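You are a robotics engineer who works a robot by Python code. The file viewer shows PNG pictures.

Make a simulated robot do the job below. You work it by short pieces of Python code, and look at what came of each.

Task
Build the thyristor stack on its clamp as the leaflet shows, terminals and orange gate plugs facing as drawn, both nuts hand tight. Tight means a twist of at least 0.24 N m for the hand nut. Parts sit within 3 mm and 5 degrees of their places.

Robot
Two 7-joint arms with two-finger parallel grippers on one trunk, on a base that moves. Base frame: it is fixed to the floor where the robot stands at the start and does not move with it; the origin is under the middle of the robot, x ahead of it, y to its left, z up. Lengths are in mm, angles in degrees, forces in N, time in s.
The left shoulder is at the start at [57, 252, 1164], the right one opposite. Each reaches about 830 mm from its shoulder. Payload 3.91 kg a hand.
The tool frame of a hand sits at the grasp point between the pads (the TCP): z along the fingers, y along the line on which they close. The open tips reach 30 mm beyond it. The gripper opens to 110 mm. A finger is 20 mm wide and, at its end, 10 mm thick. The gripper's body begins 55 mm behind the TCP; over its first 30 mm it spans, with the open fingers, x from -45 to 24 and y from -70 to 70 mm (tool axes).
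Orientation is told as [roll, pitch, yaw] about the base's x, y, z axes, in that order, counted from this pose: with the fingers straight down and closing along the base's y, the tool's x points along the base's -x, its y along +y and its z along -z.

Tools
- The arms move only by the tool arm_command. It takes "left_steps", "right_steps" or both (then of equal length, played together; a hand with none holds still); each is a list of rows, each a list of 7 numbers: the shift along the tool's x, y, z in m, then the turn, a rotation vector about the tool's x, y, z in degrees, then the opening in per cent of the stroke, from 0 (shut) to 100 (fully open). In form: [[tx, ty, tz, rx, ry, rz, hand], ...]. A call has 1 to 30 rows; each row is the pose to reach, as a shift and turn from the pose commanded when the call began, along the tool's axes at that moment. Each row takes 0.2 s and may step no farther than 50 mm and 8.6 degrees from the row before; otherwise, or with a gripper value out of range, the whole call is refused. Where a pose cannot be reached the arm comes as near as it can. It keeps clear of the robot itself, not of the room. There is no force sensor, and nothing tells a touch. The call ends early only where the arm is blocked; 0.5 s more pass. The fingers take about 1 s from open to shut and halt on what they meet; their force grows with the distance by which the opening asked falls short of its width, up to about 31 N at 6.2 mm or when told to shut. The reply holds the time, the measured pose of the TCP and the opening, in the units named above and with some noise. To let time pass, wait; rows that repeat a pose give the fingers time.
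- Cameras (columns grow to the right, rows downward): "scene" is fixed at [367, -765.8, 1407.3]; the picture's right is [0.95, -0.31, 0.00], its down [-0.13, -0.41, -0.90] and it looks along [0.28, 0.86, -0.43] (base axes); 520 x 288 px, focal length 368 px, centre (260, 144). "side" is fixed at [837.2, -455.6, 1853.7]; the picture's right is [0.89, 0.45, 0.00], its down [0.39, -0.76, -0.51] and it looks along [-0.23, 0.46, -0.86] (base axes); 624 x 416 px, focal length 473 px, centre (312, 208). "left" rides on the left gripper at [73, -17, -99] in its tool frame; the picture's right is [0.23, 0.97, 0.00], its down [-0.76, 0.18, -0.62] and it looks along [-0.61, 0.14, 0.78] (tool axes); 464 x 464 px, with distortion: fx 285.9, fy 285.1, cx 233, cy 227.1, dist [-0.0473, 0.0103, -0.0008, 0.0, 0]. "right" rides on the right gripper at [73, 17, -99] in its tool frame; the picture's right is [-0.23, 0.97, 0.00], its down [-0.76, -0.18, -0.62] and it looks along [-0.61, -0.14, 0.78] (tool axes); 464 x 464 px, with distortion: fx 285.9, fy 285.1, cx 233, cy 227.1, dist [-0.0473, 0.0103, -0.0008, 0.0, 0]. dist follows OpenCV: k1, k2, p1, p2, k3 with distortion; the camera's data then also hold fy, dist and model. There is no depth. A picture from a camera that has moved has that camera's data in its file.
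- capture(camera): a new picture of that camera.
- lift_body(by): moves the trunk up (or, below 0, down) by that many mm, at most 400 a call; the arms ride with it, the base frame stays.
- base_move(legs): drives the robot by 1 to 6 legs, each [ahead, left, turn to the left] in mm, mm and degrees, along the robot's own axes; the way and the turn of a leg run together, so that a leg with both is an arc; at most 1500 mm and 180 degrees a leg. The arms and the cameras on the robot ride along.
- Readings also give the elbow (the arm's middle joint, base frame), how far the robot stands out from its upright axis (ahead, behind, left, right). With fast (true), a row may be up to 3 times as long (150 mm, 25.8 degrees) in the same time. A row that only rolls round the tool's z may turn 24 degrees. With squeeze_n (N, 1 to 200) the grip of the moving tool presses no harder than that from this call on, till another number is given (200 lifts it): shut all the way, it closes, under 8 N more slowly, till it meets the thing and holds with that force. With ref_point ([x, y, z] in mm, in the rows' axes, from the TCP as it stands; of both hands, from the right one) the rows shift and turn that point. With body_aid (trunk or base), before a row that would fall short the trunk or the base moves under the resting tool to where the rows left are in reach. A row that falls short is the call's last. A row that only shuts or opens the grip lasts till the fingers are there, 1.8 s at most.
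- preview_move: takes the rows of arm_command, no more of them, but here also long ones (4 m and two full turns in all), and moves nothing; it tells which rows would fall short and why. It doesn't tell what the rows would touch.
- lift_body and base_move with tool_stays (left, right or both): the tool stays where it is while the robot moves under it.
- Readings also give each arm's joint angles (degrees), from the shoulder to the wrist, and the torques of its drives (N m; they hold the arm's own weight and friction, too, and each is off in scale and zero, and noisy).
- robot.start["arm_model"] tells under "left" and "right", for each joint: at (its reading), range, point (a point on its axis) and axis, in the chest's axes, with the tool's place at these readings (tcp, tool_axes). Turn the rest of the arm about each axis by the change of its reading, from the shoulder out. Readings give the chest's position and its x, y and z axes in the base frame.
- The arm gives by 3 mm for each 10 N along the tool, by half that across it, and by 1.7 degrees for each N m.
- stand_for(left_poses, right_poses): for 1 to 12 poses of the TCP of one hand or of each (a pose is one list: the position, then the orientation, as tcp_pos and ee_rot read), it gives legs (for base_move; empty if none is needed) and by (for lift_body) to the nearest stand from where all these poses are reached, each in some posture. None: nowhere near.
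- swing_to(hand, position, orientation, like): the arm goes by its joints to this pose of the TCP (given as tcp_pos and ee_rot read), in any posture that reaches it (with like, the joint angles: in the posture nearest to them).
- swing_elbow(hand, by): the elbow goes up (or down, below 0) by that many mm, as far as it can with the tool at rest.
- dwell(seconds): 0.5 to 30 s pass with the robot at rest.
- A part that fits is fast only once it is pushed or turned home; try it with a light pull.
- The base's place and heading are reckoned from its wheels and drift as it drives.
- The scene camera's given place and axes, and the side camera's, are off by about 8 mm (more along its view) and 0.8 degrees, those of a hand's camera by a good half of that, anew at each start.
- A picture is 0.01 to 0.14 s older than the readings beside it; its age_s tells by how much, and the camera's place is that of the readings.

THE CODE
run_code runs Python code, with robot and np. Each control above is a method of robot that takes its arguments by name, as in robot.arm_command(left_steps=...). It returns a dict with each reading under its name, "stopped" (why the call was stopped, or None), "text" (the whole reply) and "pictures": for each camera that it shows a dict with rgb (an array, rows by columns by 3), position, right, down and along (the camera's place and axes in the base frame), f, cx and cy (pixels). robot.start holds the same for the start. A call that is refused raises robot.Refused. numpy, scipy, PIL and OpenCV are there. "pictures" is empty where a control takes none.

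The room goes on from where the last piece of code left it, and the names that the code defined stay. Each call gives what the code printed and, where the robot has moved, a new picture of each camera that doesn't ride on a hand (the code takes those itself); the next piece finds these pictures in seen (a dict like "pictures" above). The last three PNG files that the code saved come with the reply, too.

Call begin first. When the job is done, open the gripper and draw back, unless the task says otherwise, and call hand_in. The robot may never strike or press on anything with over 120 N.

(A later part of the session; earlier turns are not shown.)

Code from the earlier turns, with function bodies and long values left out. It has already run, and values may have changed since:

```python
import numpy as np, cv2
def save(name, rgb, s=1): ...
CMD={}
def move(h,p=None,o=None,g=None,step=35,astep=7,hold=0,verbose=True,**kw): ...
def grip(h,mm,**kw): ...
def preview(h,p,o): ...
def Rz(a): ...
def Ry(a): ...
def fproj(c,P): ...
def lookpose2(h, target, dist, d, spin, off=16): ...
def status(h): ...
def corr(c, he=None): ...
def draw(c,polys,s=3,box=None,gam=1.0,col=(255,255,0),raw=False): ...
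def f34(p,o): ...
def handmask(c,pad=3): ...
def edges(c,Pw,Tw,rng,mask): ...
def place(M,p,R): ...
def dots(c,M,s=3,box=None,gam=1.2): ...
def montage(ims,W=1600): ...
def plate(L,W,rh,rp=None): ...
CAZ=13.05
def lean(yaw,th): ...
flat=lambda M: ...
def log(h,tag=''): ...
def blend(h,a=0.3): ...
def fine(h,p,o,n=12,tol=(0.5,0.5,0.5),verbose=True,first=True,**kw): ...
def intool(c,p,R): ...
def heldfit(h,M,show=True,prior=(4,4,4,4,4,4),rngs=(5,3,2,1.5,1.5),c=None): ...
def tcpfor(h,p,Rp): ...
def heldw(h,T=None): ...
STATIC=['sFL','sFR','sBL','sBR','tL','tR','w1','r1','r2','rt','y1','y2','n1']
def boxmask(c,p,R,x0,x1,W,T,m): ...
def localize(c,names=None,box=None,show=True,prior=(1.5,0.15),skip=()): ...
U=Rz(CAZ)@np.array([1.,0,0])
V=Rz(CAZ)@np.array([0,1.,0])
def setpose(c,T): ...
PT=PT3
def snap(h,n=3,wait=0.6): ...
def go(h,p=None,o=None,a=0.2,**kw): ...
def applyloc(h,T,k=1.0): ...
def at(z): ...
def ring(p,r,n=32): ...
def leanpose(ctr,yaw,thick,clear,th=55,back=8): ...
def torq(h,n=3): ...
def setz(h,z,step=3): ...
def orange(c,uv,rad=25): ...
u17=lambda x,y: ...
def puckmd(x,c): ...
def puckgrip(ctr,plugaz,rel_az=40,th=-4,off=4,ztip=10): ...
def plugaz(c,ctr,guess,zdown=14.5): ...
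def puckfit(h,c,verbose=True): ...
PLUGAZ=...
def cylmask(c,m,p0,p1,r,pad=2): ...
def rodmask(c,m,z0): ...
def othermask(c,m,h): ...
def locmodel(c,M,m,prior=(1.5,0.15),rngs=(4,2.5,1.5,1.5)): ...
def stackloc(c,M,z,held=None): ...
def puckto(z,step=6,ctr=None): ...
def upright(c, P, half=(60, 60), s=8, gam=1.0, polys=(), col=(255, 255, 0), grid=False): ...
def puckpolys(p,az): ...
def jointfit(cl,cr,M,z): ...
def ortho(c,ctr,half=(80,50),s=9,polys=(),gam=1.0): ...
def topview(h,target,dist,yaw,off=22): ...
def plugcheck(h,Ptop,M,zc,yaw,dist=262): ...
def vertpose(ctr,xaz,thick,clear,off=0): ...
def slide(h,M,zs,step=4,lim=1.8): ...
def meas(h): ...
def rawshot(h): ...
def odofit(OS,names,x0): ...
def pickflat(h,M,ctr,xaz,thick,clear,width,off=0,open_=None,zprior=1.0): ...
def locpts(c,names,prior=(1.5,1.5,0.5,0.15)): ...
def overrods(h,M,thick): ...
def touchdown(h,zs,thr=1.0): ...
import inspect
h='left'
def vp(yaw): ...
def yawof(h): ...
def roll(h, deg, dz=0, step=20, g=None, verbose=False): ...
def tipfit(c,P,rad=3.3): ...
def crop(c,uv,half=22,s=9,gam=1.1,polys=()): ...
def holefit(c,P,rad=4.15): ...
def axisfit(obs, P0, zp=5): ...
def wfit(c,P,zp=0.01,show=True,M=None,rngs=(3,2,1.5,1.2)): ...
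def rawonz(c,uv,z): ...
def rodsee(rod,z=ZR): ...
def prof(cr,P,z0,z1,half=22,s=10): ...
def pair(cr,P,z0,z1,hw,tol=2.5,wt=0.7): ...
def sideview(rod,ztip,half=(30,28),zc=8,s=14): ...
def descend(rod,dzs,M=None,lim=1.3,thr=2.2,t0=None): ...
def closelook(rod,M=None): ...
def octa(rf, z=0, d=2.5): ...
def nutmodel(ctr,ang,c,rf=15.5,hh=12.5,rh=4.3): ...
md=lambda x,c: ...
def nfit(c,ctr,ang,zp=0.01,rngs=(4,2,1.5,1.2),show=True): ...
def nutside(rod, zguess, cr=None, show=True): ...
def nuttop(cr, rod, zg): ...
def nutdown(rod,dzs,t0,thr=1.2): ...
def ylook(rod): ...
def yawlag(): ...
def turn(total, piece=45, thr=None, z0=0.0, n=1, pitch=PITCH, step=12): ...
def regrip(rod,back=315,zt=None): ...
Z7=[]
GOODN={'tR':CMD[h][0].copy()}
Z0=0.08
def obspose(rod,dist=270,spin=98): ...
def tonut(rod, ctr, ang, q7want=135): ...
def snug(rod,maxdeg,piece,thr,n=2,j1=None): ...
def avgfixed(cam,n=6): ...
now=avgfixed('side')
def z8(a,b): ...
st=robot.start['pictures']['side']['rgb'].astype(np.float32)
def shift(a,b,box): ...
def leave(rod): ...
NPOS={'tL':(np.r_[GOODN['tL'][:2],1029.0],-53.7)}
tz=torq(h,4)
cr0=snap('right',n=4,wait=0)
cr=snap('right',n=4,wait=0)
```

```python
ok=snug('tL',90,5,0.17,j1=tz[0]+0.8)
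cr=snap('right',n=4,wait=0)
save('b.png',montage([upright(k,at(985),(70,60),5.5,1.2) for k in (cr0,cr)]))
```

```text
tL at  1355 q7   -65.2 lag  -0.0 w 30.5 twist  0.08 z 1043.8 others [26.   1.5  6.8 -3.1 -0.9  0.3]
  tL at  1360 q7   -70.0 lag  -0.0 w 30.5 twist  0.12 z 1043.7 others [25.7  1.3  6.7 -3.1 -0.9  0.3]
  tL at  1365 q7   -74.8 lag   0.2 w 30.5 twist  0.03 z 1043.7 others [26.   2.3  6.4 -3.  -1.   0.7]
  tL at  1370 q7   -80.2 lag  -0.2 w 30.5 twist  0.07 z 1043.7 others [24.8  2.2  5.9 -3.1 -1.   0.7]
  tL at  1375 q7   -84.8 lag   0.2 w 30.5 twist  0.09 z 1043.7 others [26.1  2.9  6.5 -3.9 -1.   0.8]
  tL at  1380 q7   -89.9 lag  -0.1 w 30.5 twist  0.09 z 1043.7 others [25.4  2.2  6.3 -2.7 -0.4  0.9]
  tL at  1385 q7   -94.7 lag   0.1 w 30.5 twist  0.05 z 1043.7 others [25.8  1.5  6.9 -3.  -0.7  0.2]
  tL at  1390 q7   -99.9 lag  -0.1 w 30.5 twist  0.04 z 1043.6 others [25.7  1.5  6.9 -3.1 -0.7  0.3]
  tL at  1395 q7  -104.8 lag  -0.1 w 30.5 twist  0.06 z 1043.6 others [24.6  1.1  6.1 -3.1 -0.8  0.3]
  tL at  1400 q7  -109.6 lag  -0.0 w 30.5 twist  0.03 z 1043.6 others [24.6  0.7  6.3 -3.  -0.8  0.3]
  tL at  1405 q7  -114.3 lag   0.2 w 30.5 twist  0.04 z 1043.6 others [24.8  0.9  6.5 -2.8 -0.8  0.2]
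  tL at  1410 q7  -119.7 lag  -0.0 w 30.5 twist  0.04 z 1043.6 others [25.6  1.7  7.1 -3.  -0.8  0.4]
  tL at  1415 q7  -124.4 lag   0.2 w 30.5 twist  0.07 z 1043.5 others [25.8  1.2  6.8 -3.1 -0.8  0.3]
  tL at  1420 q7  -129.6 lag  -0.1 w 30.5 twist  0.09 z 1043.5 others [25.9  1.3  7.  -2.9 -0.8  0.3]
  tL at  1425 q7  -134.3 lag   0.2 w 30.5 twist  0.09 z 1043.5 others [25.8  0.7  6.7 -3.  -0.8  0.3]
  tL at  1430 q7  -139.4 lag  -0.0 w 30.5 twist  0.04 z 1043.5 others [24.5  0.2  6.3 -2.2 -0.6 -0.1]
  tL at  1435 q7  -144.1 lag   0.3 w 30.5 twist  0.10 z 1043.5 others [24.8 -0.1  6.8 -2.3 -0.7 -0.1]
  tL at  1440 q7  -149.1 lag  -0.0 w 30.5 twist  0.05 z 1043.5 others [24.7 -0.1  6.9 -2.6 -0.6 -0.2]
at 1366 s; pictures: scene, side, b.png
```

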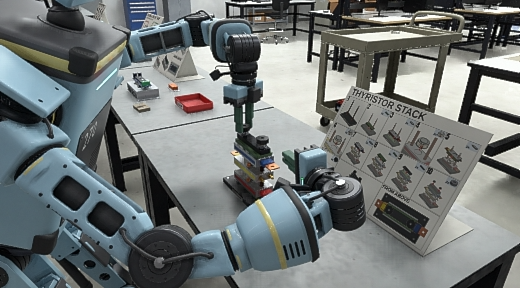

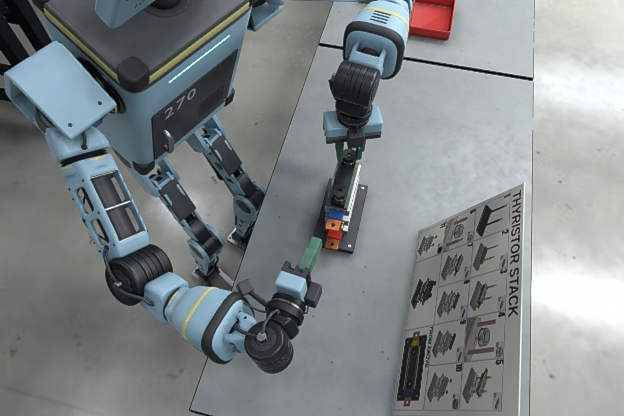

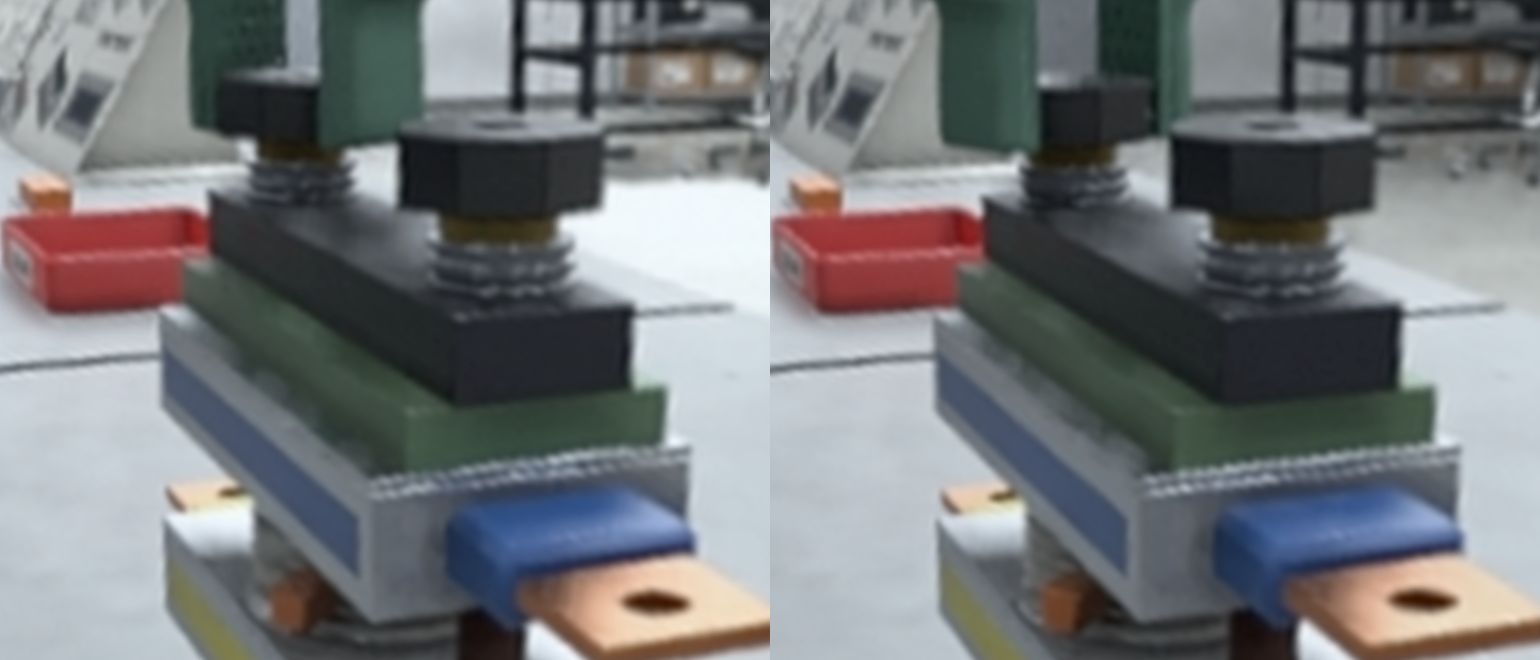

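```python
leave('tL')
x=tonut('tR',*NPOS['tR'],q7want=125)
tn=CMD[h][1].T@(x[:3]-CMD[h][0])
move(h,CMD[h][0]+0.7*(tn[1]+0.3)*CMD[h][1][:,1]-[0,0,0.3],CMD[h][1],verbose=False)
tz=torq(h,4); Z7.append(tz[6]); grip(h,34); grip(h,0); print(tz,torq(h,2)-tz)
cr0=snap('right',n=4,wait=0)
ok=snug('tR',180,6,0.17,j1=tz[0]+0.5)
cr=snap('right',n=4,wait=0)
save('b.png',montage([upright(k,at(955),(70,100),5,1.2) for k in (cr0,cr)]))
```

```text
left t=1367.0 pos [ 622.15  144.79 1044.7 ] rot [0.1, 0.4, -54.8] w=41.6 err [ 0.6 -0.6  1.2] [ 0.3  0.1 -0. ] q=[123, 28, -96, 103, -80, 88, -149] elb=[566, 444, 1243]
nut [ 620.15  145.58 1027.16  -54.61] in tool [ 0.99 -1.07 16.3 ] flat off 0.1 w 41.6
left t=1369.3 pos [ 622.85  146.19 1089.  ] rot [0.0, 0.4, -54.8] w=41.6 err [1.3 0.8 3. ] [ 0.3  0.2 -0. ] q=[126, 28, -93, 101, -76, 91, -150] elb=[563, 441, 1267]
left t=1373.9 pos [ 643.54   49.33 1088.7 ] rot [0.0, 0.1, -145.5] w=41.6 err [-0.5 -1.4  2.7] [ 0. -0.  0.] q=[142, 6, -118, 82, -55, 74, 108] elb=[537, 328, 1349]
left t=1375.1 pos [ 643.84   49.83 1067.6 ] rot [-0.1, 0.1, -145.6] w=41.6 err [-0.2 -0.9  1.6] [ 0.1  0.1 -0.1] q=[140, 6, -119, 83, -56, 71, 109] elb=[539, 329, 1341]
nut [ 643.36   51.79 1027.17 -325.49] in tool [ 0.03 -1.26 38.83] flat off -0.1 w 41.6
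left t=1376.9 pos [ 644.24   51.93 1056.7 ] rot [-0.1, 0.1, -145.6] w=41.6 err [0.9 0.1 2.7] [ 0.1  0.1 -0. ] q=[139, 6, -120, 84, -57, 70, 109] elb=[544, 326, 1332]
nut [ 643.27   51.22 1027.17 -325.68] in tool [-0.44  0.41 26.83] flat off -0.2 w 41.6
left t=1378.5 pos [ 644.44   51.63 1044.7 ] rot [-0.1, 0.1, -145.6] w=41.6 err [1.1 0.2 1. ] [0.1 0.1 0.1] q=[138, 6, -120, 84, -58, 69, 110] elb=[547, 329, 1328]
nut [ 643.     50.54 1027.17 -325.74] in tool [-0.75  0.54 16.5 ] flat off -0.2 w 41.6
nut [ 643.41   50.94 1027.93 -325.6 ] in tool [-0.18  0.43 15.74] flat off -0.0 w 41.6
observer: octagon [ 1.85 17.25 14.38  6.52] boss [  0.05   9.15 109.77  61.46] rod [ 2.95  4.15  0.28 10.97]
left t=1382.5 pos [ 644.94   51.63 1045.6 ] rot [-0.1, 0.1, -145.6] w=33.6 err [1.3 0.7 2.2] [0.1 0.1 0.1] q=[138, 6, -120, 84, -58, 69, 110] elb=[546, 325, 1332]
left t=1383.2 pos [ 645.04   51.43 1045.6 ] rot [0.0, 0.1, -145.6] w=30.5 err [1.4 0.5 2.2] [ 0.  -0.   0.1] q=[138, 6, -120, 84, -58, 69, 110] elb=[546, 325, 1332]
[25.34  2.34  5.1  -4.58 -0.15 -0.    0.09] [-0.2   0.29 -0.12  0.25  0.07  0.17 -0.02]
  tR at  1356 q7   104.4 lag   0.3 w 30.5 twist  0.02 z 1043.3 others [25.4  2.5  5.2 -4.9 -0.1  0.1]
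  tR at  1362 q7    98.8 lag   0.1 w 30.5 twist  0.07 z 1043.3 others [25.5  2.3  5.4 -4.4 -0.1 -0. ]
  tR at  1368 q7    93.1 lag   0.2 w 30.5 twist  0.07 z 1043.3 others [25.4  2.1  5.4 -4.2 -0.2  0. ]
  tR at  1374 q7    87.4 lag   0.2 w 30.5 twist  0.08 z 1043.3 others [25.6  2.4  5.4 -4.2 -0.2 -0.1]
  tR at  1380 q7    81.8 lag   0.3 w 30.5 twist  0.08 z 1043.3 others [25.6  3.2  4.7 -4.3 -0.4  0.4]
  tR at  1386 q7    76.2 lag   0.4 w 30.5 twist  0.02 z 1043.2 others [26.1  1.8  5.5 -4.2 -0.2  0.1]
  tR at  1392 q7    70.4 lag   0.2 w 30.5 twist  0.07 z 1043.2 others [25.6  3.   5.  -4.2 -0.3  0.5]
  tR at  1398 q7    64.8 lag   0.3 w 30.5 twist  0.01 z 1043.2 others [26.2  2.   5.8 -3.8 -0.2 -0.1]
  tR at  1404 q7    58.8 lag  -0.1 w 30.5 twist  0.04 z 1043.2 others [25.8  1.7  5.7 -3.7 -0.1  0. ]
  tR at  1410 q7    53.1 lag  -0.1 w 30.5 twist  0.05 z 1043.2 others [25.9  3.2  5.1 -4.2 -0.4  0.5]
  tR at  1416 q7    47.4 lag   0.1 w 30.5 twist  0.09 z 1043.1 others [26.4  3.5  5.1 -4.  -0.5  0.4]
  tR at  1422 q7    41.7 lag   0.1 w 30.5 twist  0.06 z 1043.1 others [26.2  3.5  5.2 -3.7 -0.4  0.6]
  tR at  1428 q7    36.0 lag   0.2 w 30.5 twist  0.06 z 1043.1 others [26.2  3.2  5.1 -3.9 -0.5  0.5]
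  tR at  1434 q7    29.9 lag   0.2 w 30.5 twist  0.07 z 1043.1 others [25.9  3.5  5.  -3.7 -0.4  0.5]
  tR at  1440 q7    24.0 lag   0.1 w 30.5 twist  0.10 z 1043.1 others [26.2  3.3  5.3 -3.7 -0.4  0.4]
  tR at  1446 q7    18.3 lag   0.2 w 30.5 twist  0.09 z 1043.0 others [25.9  3.3  5.4 -3.6 -0.5  0.4]
  tR at  1452 q7    12.5 lag   0.2 w 30.5 twist  0.10 z 1043.0 others [25.9  3.1  5.3 -3.3 -0.3  0.4]
  tR at  1458 q7     6.6 lag  -0.0 w 30.5 twist  0.08 z 1043.0 others [26.   3.1  5.4 -3.3 -0.3  0.5]
  tR at  1464 q7     0.8 lag  -0.0 w 30.5 twist  0.09 z 1043.0 others [26.3  3.3  5.6 -3.3 -0.4  0.4]
  tR at  1470 q7    -5.0 lag  -0.1 w 30.5 twist  0.10 z 1043.0 others [26.   2.8  5.6 -2.8 -0.3  0.4]
  tR at  1476 q7   -10.9 lag  -0.0 w 30.5 twist  0.12 z 1042.9 others [25.9  2.9  5.4 -3.1 -0.4  0.6]
  tR at  1482 q7   -16.8 lag  -0.1 w 30.5 twist  0.11 z 1042.9 others [26.5  3.1  5.5 -3.2 -0.5  0.4]
  tR at  1488 q7   -22.9 lag  -0.1 w 30.5 twist  0.07 z 1042.9 others [26.   2.7  5.5 -3.1 -0.4  0.5]
  tR at  1494 q7   -28.9 lag  -0.2 w 30.5 twist  0.12 z 1042.9 others [26.6  4.1  5.2 -4.  -0.9  0.5]
  tR at  1500 q7   -34.5 lag   0.1 w 30.5 twist  0.12 z 1042.8 others [26.7  4.6  5.4 -4.4 -1.   0.6]
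  tR at  1506 q7   -40.4 lag   0.1 w 30.5 twist  0.07 z 1042.8 others [26.7  3.9  5.2 -3.1 -0.6  1. ]
  tR at  1512 q7   -45.2 lag   1.2 w 30.9 twist  0.55 z 1042.8 others [26.9  1.6  6.  -2.8 -1.   0.2]
  reached
at 1428 s; pictures: scene, side, a.png, b.png
```

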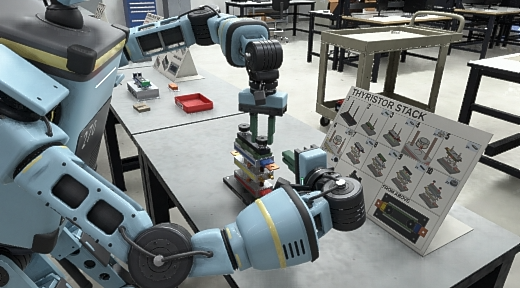

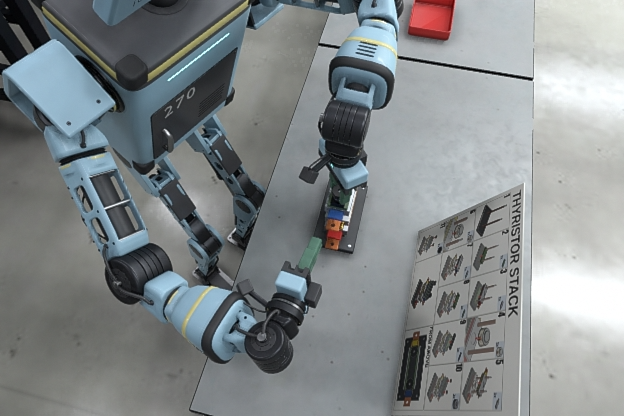

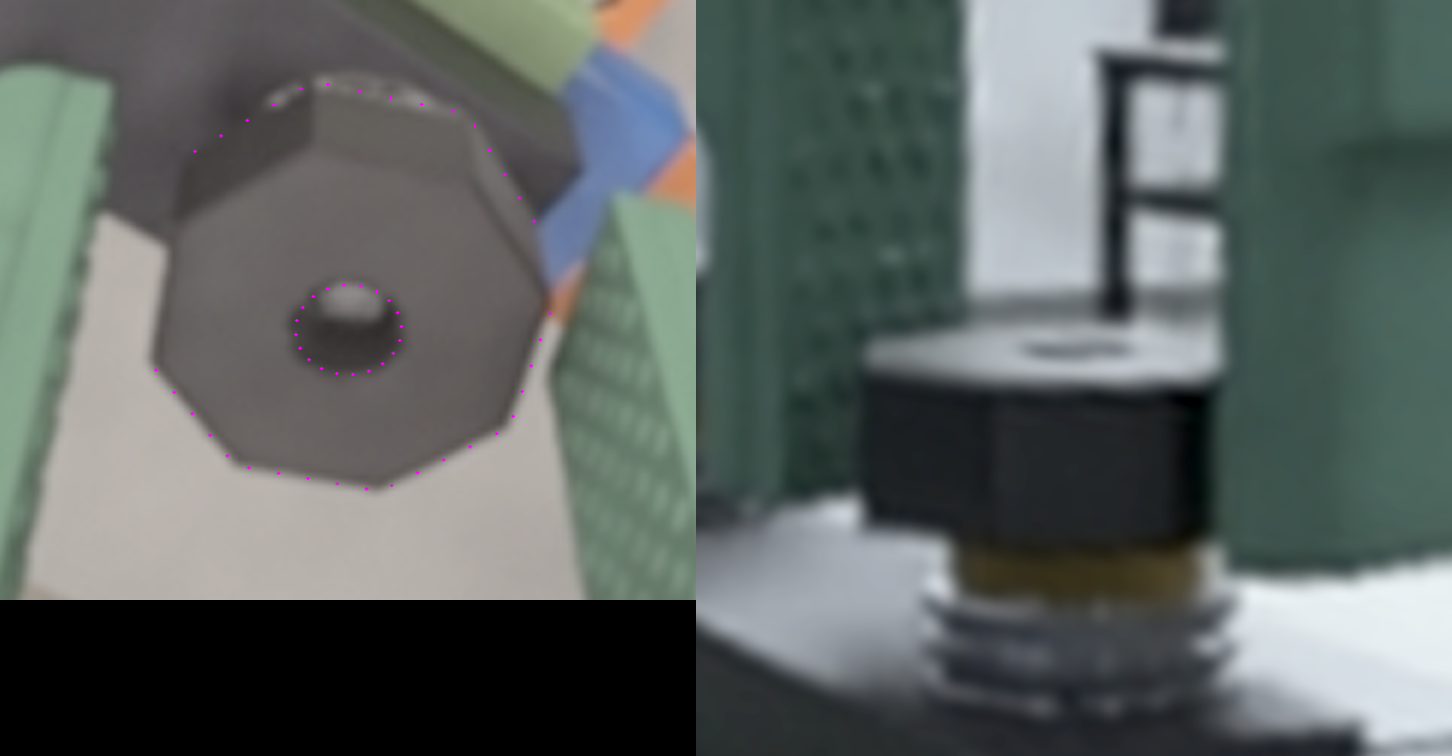

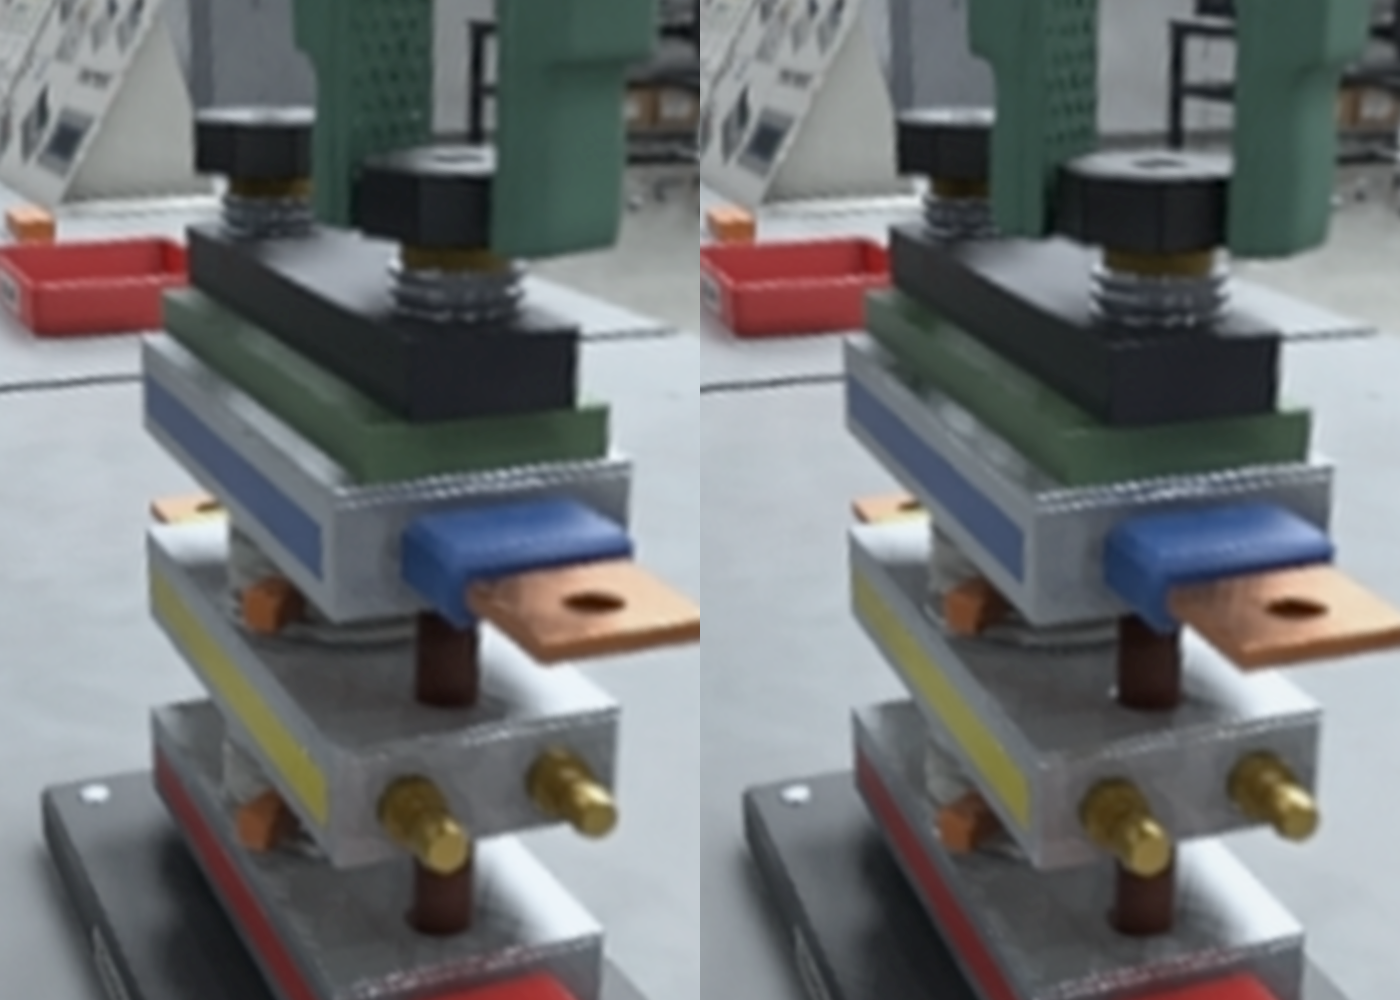

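```python
t=torq(h,4); print('right nut holds twist',Z0-t[6],'lag',yawlag())
leave('tR')
x=tonut('tL',*NPOS['tL'],q7want=100)
tn=CMD[h][1].T@(x[:3]-CMD[h][0])
move(h,CMD[h][0]+0.7*(tn[1]+0.3)*CMD[h][1][:,1]-[0,0,0.3],CMD[h][1],verbose=False)
tz=torq(h,4); Z7.append(tz[6]); grip(h,34); grip(h,0); print(tz,torq(h,2)-tz)
ok=snug('tL',48,6,0.2,j1=tz[0]+0.5)
if not ok: ok=snug('tL',90,3,0.36,j1=tz[0]+0.5)
cr=snap('right',n=4,wait=0)
save('b.png',upright(cr,at(955),(70,100),5,1.2))
```

```text
right nut holds twist 0.4775 lag 1.183865558889472
left t=1430.5 pos [ 643.64   50.73 1044.3 ] rot [0.1, 0.3, 52.3] w=41.9 err [ 0.  -0.2  1.5] [-0.1  0.2 -0. ] q=[126, 11, -102, 84, -74, 82, -46] elb=[570, 346, 1270]
nut [ 643.01   50.23 1026.51 -302.92] in tool [ 0.89  0.07 16.3 ] flat off 4.6 w 41.9
left t=1432.8 pos [ 644.94   51.03 1087.  ] rot [0.1, 0.3, 52.3] w=41.9 err [1.3 0.1 1. ] [-0.1  0.2 -0. ] q=[129, 11, -100, 82, -71, 86, -48] elb=[565, 347, 1287]
left t=1436.3 pos [ 621.95  146.69 1088.  ] rot [0.2, -0.1, -144.8] w=41.9 err [0.3 1.3 2. ] [-0.3  0.  -0. ] q=[148, 22, -122, 102, -58, 70, 111] elb=[526, 426, 1367]
left t=1437.4 pos [ 622.25  145.49 1067.6 ] rot [0.1, -0.1, -144.8] w=41.9 err [0.7 0.1 1.6] [-0.1  0.1 -0. ] q=[147, 21, -123, 103, -60, 68, 112] elb=[530, 419, 1359]
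nut [ 621.92  145.28 1027.16  -55.01] in tool [ 0.17  0.22 38.84] flat off -0.4 w 41.9
left t=1439.1 pos [ 622.95  146.99 1056.5 ] rot [0.1, -0.1, -144.8] w=41.9 err [1.  1.7 2.5] [-0.1  0.1  0.2] q=[146, 21, -123, 103, -61, 67, 112] elb=[532, 418, 1352]
nut [ 621.61  144.48 1027.16  -54.59] in tool [-0.74  0.46 26.84] flat off 0.3 w 41.9
left t=1440.8 pos [ 622.15  145.79 1045.1 ] rot [0.1, -0.1, -144.8] w=41.9 err [0.5 1.1 1.4] [-0.1  0.1  0.1] q=[145, 21, -124, 104, -62, 66, 113] elb=[534, 416, 1349]
nut [ 621.81  144.62 1027.16  -54.62] in tool [ 0.02  0.13 16.5 ] flat off 0.1 w 41.9
nut [ 622.06  145.06 1027.74  -54.32] in tool [ 0.48 -0.09 15.93] flat off 0.4 w 41.9
observer: octagon [-2.9  17.25 12.95  6.26] boss [ -0.7    8.8  105.59  28.44] rod [ 2.95  4.25  0.24 29.32]
left t=1444.5 pos [ 622.15  145.79 1045.1 ] rot [0.1, -0.1, -144.7] w=33.8 err [0.3 1.3 1.7] [-0.1  0.1  0.2] q=[145, 21, -124, 104, -62, 66, 113] elb=[534, 416, 1349]
left t=1445.3 pos [ 622.35  145.39 1045.1 ] rot [0.2, -0.1, -144.7] w=30.5 err [0.5 0.9 1.7] [-0.2  0.   0.2] q=[145, 21, -124, 104, -62, 66, 113] elb=[534, 416, 1349]
[22.96  0.02  5.25 -4.21 -0.1   0.01  0.08] [ 0.    0.   -0.29  0.59  0.1   0.28 -0.01]
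  tL at  1446 q7   107.8 lag   0.4 w 30.5 twist  0.07 z 1043.3 others [22.4 -0.2  5.1 -2.7  0.2  0.3]
  tL at  1452 q7   102.0 lag   0.2 w 30.5 twist  0.08 z 1043.3 others [22.7 -0.1  5.3 -2.4  0.3  0.4]
  tL at  1458 q7    96.6 lag   0.3 w 30.5 twist  0.09 z 1043.3 others [22.7 -0.1  5.3 -2.2  0.2  0.3]
  tL at  1464 q7    90.7 lag  -0.0 w 30.5 twist  0.09 z 1043.3 others [22.5 -0.4  5.6 -2.1  0.3  0.3]
  tL at  1470 q7    85.5 lag   0.6 w 30.5 twist  0.13 z 1043.3 others [22.  -1.   5.  -1.5  0.2  0.3]
  tL at  1476 q7    80.2 lag   1.2 w 31.2 twist  0.49 z 1043.2 others [21.9 -1.2  5.1 -2.  -0.4  0.1]
  reached
at 1457 s; pictures: scene, side, a.png, b.png
```

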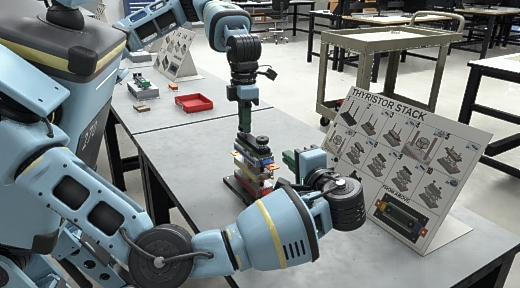

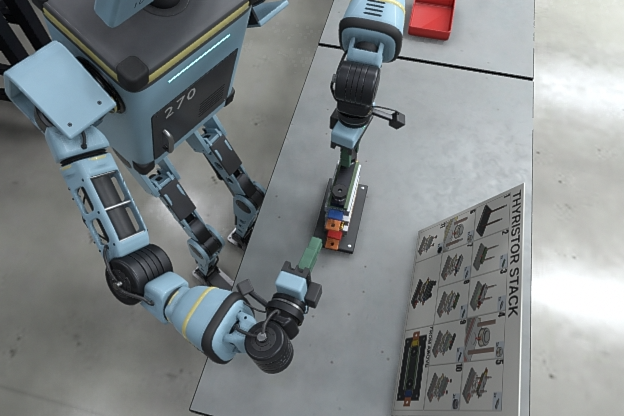

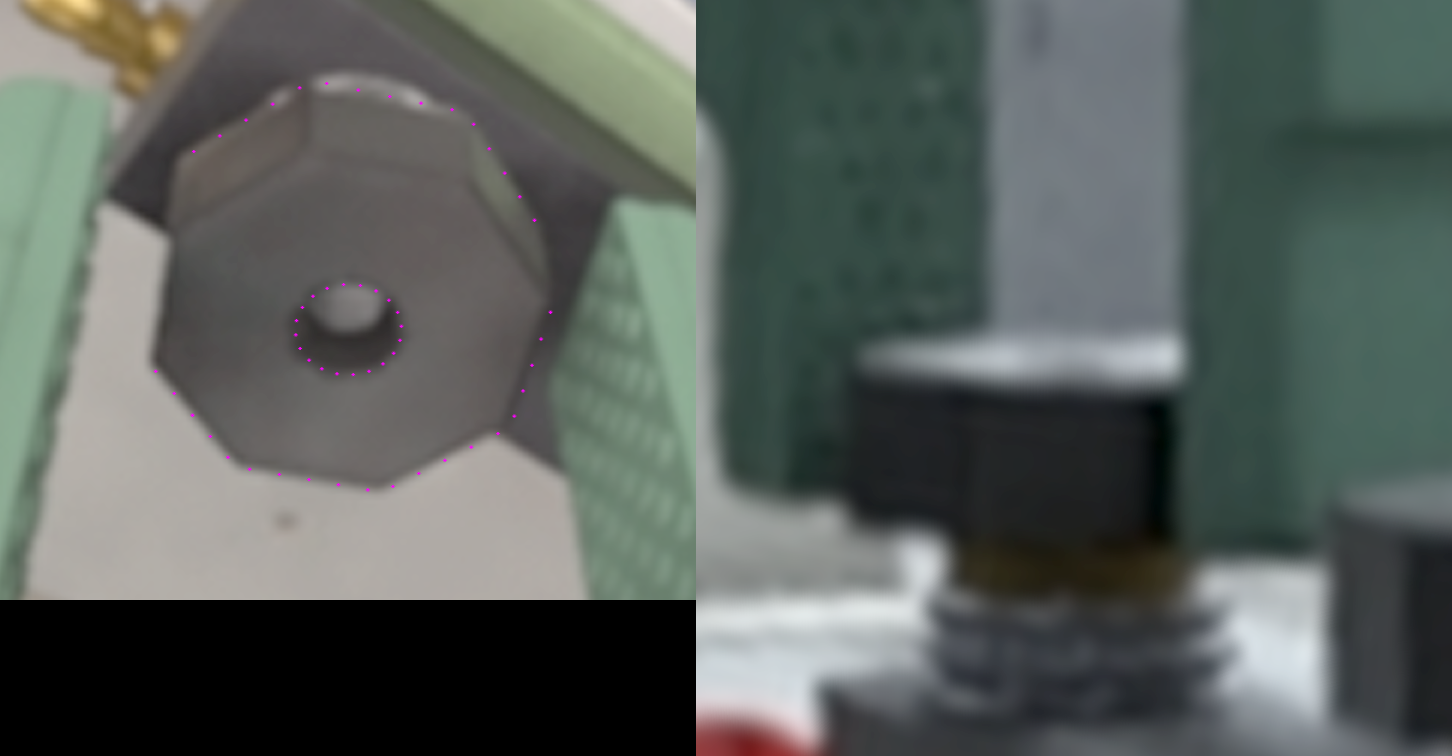

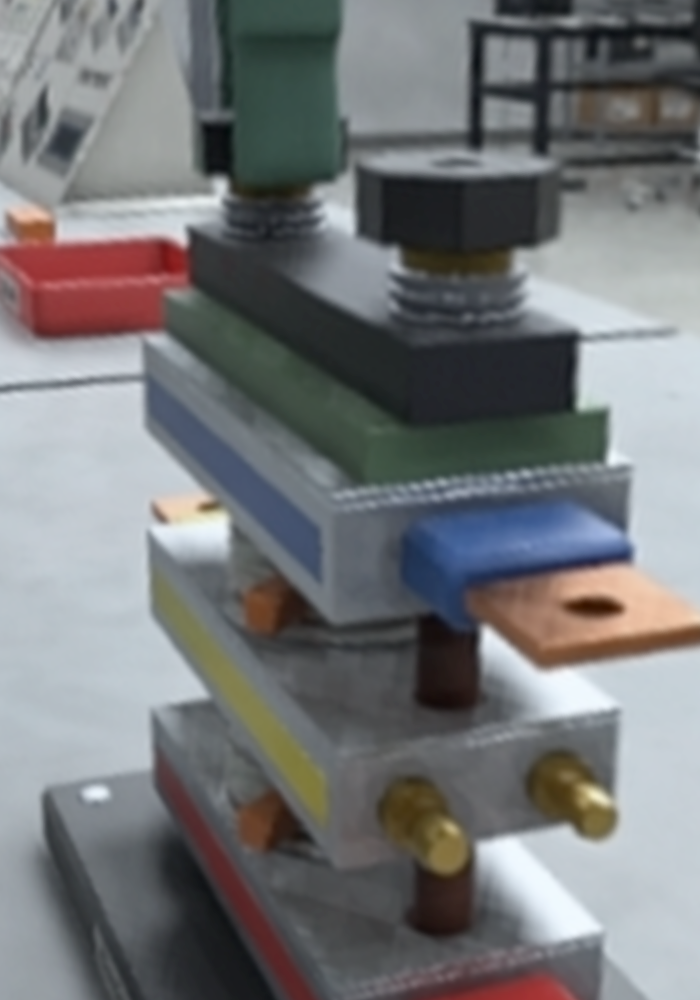

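```python
t=torq(h,4); print('left nut holds twist',Z0-t[6],'lag',yawlag())
def leave(rod):
    grip(h,42); c=snap(h); x,tn,ra,im=nfit(c,CMD[h][0]-[0,0,16.3],yawof(h)+3)
    NPOS[rod]=(np.r_[CMD[h][0][:2],x[2]],x[3])
    move(h,CMD[h][0]*[1,1,0]+[0,0,1086],CMD[h][1],step=8)
leave('tL')
x=tonut('tR',NPOS['tR'][0],-302.9,q7want=70); a_before=x[3]
tn=CMD[h][1].T@(x[:3]-CMD[h][0])
move(h,CMD[h][0]+0.7*(tn[1]+0.3)*CMD[h][1][:,1]-[0,0,0.3],CMD[h][1],verbose=False)
tz=torq(h,4); Z7.append(tz[6]); grip(h,34); grip(h,0); print(tz,torq(h,2)-tz)
ok=snug('tR',30,1.5,0.42,n=3)
t=torq(h,4); print('right nut holds twist',Z0-t[6],'lag',yawlag())
leave('tR'); print('nut angle before/after',a_before%45,NPOS['tR'][1]%45)
```

```text
left nut holds twist 0.48500000000000004 lag 1.161959269773712
left t=1460.2 pos [ 621.85  144.69 1044.5 ] rot [-0.2, 0.2, 179.2] w=42.4 err [-0.   0.2  1.3] [ 0.2 -0.2  0.1] q=[140, 23, -118, 103, -66, 70, 80] elb=[546, 426, 1331]
nut [ 621.96  144.63 1026.94 -174.05] in tool [ 0.08 -0.17 16.3 ] flat off 6.7 w 42.4
left t=1462.5 pos [ 621.75  144.79 1089.  ] rot [-0.2, 0.2, 179.2] w=42.4 err [-0.1  0.3  3. ] [ 0.2 -0.2  0.1] q=[144, 24, -115, 102, -63, 75, 78] elb=[537, 431, 1347]
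left t=1464.5 pos [ 644.24   50.73 1089.6 ] rot [-0.2, 0.1, -168.2] w=42.4 err [ 0.6 -0.2  3.6] [ 0.3  0.  -0.2] q=[140, 7, -115, 82, -58, 76, 87] elb=[540, 334, 1338]
left t=1465.6 pos [ 642.94   51.43 1068.7 ] rot [-0.1, 0.2, -168.2] w=42.4 err [-0.7  0.5  2.7] [ 0.1 -0.1 -0.1] q=[139, 7, -116, 83, -59, 74, 88] elb=[545, 331, 1332]
nut [ 644.12   50.6  1026.51 -303.14] in tool [ 0.38  0.41 39.49] flat off -0.2 w 42.4
left t=1467.3 pos [ 644.64   51.33 1055.1 ] rot [-0.1, 0.1, -168.2] w=42.4 err [0.5 0.7 1.1] [ 0.1 -0.  -0. ] q=[138, 7, -117, 83, -60, 73, 88] elb=[549, 329, 1324]
nut [ 643.99   50.93 1026.51 -302.83] in tool [-0.08 -0.34 27.49] flat off 0.3 w 42.4
left t=1469.1 pos [ 643.94   51.23 1043.6 ] rot [-0.1, 0.2, -168.2] w=42.4 err [-0.1  0.4  0.6] [ 0.1 -0.1 -0.1] q=[137, 7, -117, 84, -61, 71, 89] elb=[550, 330, 1320]
nut [ 643.11   51.1  1026.51 -302.85] in tool [-0.86 -0.46 16.5 ] flat off 0.1 w 42.4
nut [ 643.66   51.38 1027.31 -302.91] in tool [-0.26 -0.61 15.69] flat off 0.0 w 42.4
observer: octagon [ -3.    15.1  104.07   0.57] boss [ 0.3   9.4  96.32  0.82] rod [-2.5   3.6   1.22 45.97]
left t=1473.0 pos [ 643.94   51.13 1043.8 ] rot [-0.1, 0.2, -168.2] w=34.6 err [-0.1  0.2  1.1] [ 0.1 -0.1 -0.1] q=[137, 7, -117, 84, -61, 71, 89] elb=[550, 330, 1320]
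left t=1473.8 pos [ 643.94   51.43 1043.8 ] rot [-0.1, 0.2, -168.2] w=30.4 err [-0.1  0.5  1.1] [ 0.1 -0.1 -0.1] q=[137, 7, -117, 84, -61, 72, 89] elb=[550, 330, 1320]
[25.51  2.15  5.4  -4.49 -0.14 -0.01  0.1 ] [-0.12 -0.    0.12 -0.01  0.03 -0.19 -0.07]
  tR at  1514 q7    88.5 lag   1.3 w 30.4 twist  0.37 z 1042.7 others [25.7  1.8  5.5 -4.1 -0.4 -0. ]
  tR at  1515 q7    87.4 lag   1.6 w 30.5 twist  0.59 z 1042.7 others [25.6  1.3  5.7 -3.5 -0.3  0. ]
  reached
right nut holds twist 0.5125 lag 1.4653336911791495
left t=1485.6 pos [ 643.24   51.53 1044.5 ] rot [-0.3, 0.0, -171.1] w=41.6 err [-0.8  0.6  1.8] [ 0.3  0.1 -0. ] q=[136, 7, -117, 84, -61, 72, 86] elb=[552, 328, 1317]
nut [ 643.96   50.72 1026.4  -167.49] in tool [-0.1   0.21 16.3 ] flat off 3.5 w 41.6
left t=1487.8 pos [ 643.04   50.63 1088.2 ] rot [-0.3, 0.0, -171.2] w=41.6 err [-1.  -0.3  2.2] [ 0.3  0.1 -0.1] q=[140, 8, -114, 82, -59, 76, 85] elb=[543, 334, 1337]
nut angle before/after 12.15109960794166 12.506380875116008
at 1488 s; pictures: scene, side, a.png
```

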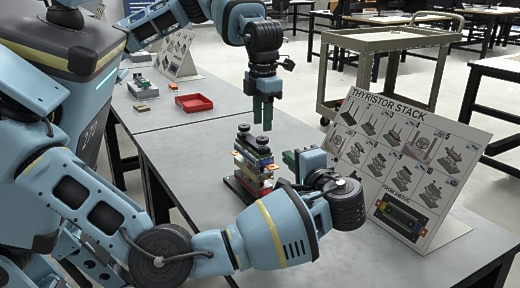

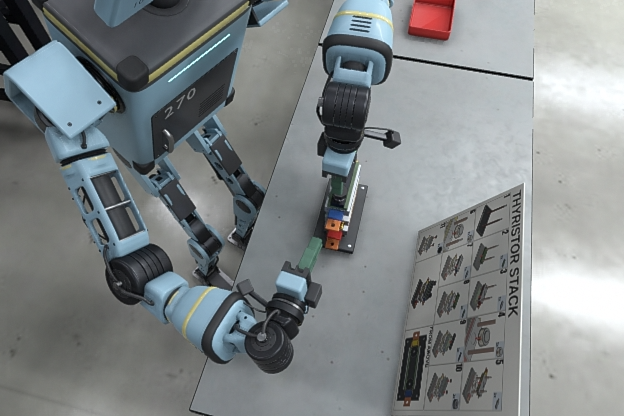

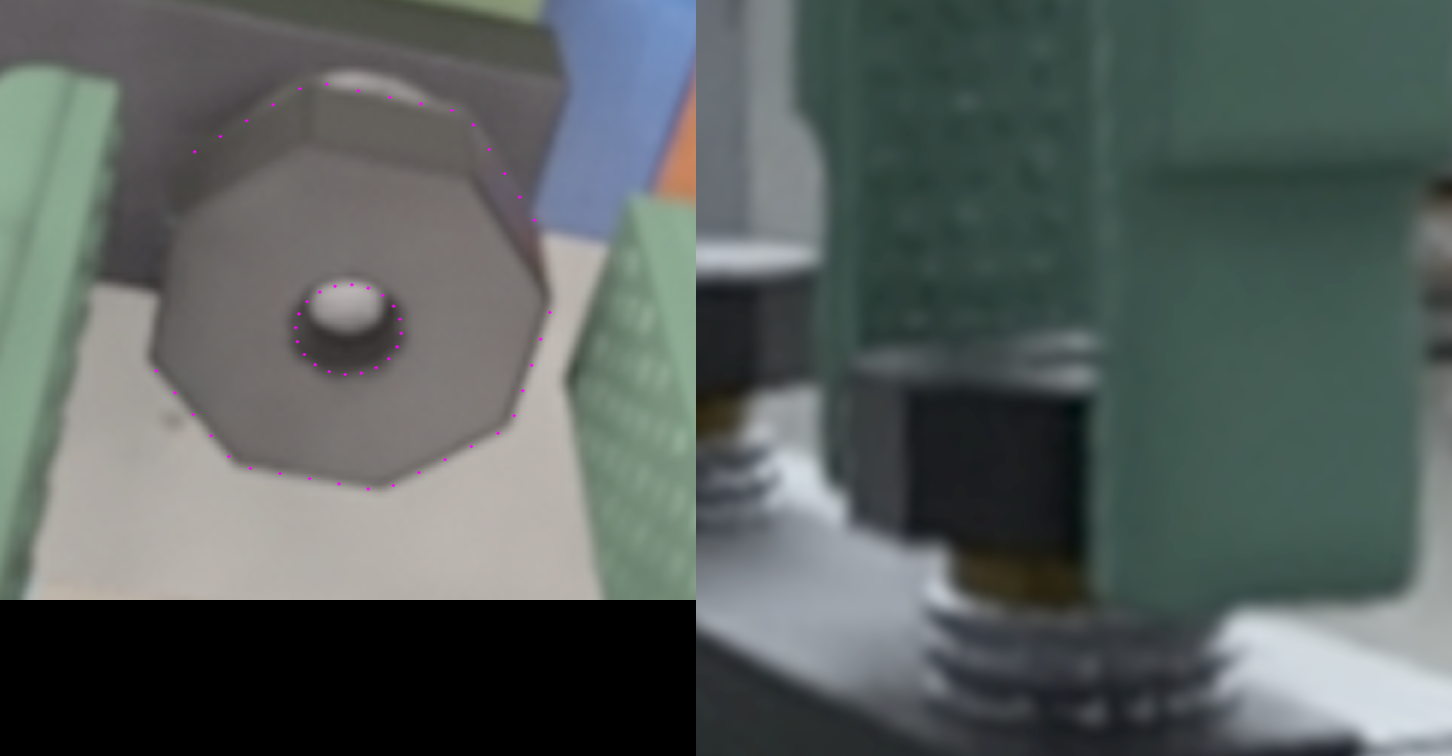

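```python
go(h,[640,200,1140],CMD[h][1],a=0.3)
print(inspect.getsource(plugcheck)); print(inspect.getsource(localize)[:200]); print(STATIC, PLUGAZ, CAZ)
cr=snap('right',n=4)
save('a.png',upright(cr,at(935),(90,115),5,1.2))
```

```text
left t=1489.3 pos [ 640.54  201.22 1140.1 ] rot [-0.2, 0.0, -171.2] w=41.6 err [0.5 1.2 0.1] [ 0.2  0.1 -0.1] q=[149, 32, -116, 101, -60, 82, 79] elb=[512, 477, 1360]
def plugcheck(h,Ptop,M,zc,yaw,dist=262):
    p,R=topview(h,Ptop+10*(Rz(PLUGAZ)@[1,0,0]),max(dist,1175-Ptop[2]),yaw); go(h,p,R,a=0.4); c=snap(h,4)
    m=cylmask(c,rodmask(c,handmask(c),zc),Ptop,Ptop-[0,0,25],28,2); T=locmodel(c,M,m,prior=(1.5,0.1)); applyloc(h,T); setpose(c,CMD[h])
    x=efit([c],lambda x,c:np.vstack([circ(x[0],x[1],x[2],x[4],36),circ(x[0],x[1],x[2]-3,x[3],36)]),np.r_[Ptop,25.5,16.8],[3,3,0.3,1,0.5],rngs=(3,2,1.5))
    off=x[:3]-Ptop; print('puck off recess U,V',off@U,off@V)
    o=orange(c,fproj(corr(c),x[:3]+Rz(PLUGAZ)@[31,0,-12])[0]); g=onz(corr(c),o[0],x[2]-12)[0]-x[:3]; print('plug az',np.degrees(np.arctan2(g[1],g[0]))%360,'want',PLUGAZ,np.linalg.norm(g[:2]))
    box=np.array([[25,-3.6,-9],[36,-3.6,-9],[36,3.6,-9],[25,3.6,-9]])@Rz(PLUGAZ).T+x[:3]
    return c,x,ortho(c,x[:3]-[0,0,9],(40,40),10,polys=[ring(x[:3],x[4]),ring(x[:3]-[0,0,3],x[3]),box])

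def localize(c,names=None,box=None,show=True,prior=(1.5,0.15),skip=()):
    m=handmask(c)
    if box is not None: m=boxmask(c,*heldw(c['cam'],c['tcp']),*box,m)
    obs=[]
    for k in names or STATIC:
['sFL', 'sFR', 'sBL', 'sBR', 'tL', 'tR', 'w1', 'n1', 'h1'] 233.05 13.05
at 1490 s; pictures: scene, side, a.png
```

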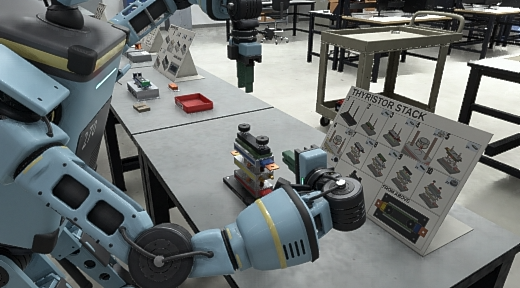

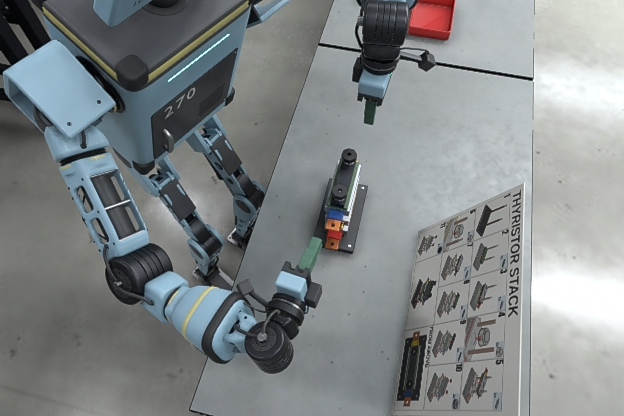

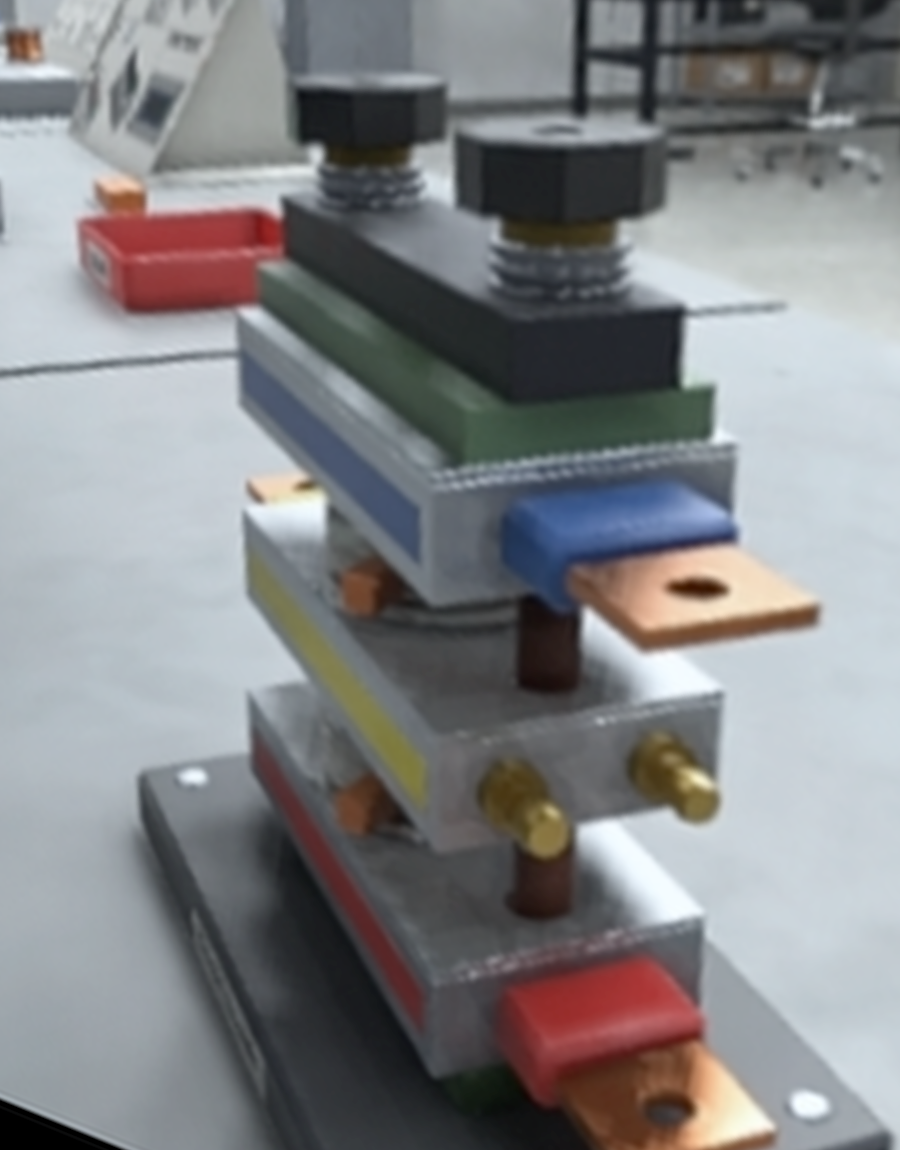

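```python
for az in (53,60):
    for spin in (60,90,110):
        p,R=lookpose2('right',at(930),310,Rz(az)@Ry(-72)@[0,0,-1],spin,off=16)
        print(az,spin,p,end=' '); preview('right',p,R)
print(status('right'))
```

```text
53 60 [ 555.37  -68.25 1011.39] every row is in reach
53 90 [556.05 -77.41 990.12] every row is in reach
53 110 [551.08 -79.59 975.55] every row is in reach
60 60 [ 576.08  -76.29 1011.39] every row is in reach
60 90 [577.87 -85.3  990.12] every row is in reach
60 110 [573.2  -88.07 975.55] every row is in reach
right t=1489.9 pos [ 659.95 -108.84 1040.6 ] rot [87.5, -4.2, 5.6] w=3.4 err [ 0.2 -0.1  1.4] [ 0.1  0.1 -0.2] q=[69, 23, -24, 64, -57, 96, -171] elb=[374, -281, 1000]
at 1490 s; pictures: scene, side
```

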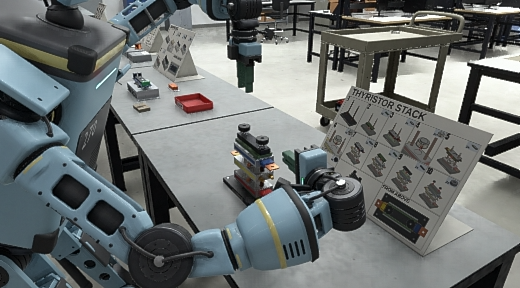

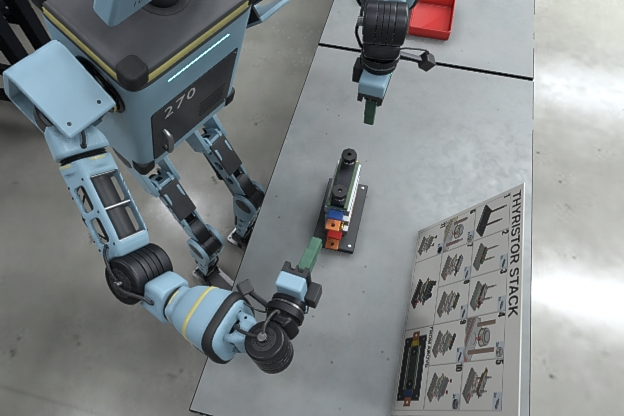

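```python
p,R=lookpose2('right',at(930),310,Rz(53)@Ry(-72)@[0,0,-1],75,off=16)
go('right',p+[0,-25,25],R,a=0.3,step=15); go('right',p,R,a=0.3,step=10)
cr=snap('right',n=6)
T=locpts(cr,['sFL','sFR','sBR'],prior=(3,3,1,0.3)); applyloc('right',T); setpose(cr,CMD['right'])
def boxpoly(zc,az,r0=25,r1=36,hw=3.6,hz=3.6):
    Q=np.array([[r1,-hw,-hz],[r1,hw,-hz],[r1,hw,hz],[r1,-hw,hz],[r1,-hw,-hz]]); return Q@Rz(az).T+at(zc)
polys=[boxpoly(z,PLUGAZ) for z in (898.5,944.0)]
save('a.png',upright(cr,at(940),(115,110),5.5,1.3))
save('b.png',upright(cr,at(918),(45,45),12,1.4,polys))
```

```text
right t=1491.7 pos [ 556.73  -99.14 1024.  ] rot [66.9, -21.0, -11.8] w=3.4 err [-0.2 -0.5 -2.1] [-0.1 -0.   0. ] q=[43, 43, -18, 117, -80, 66, -156] elb=[227, -358, 969]
right t=1493.0 pos [ 556.39  -74.44 1003.2 ] rot [66.9, -20.8, -11.7] w=3.4 err [-0.6 -0.8  2.1] [-0.1  0.1  0.1] q=[42, 40, -21, 118, -84, 63, -157] elb=[228, -348, 955]
loc [ 3.12  1.2  -0.08  0.1   0.29  0.09] {'sFL': 0.2, 'sFR': 0.7, 'sBR': 1.0} tips [ 2.63  1.49 -0.47] [ 2.79  1.53 -0.75]
at 1494 s; pictures: scene, side, a.png, b.png
```

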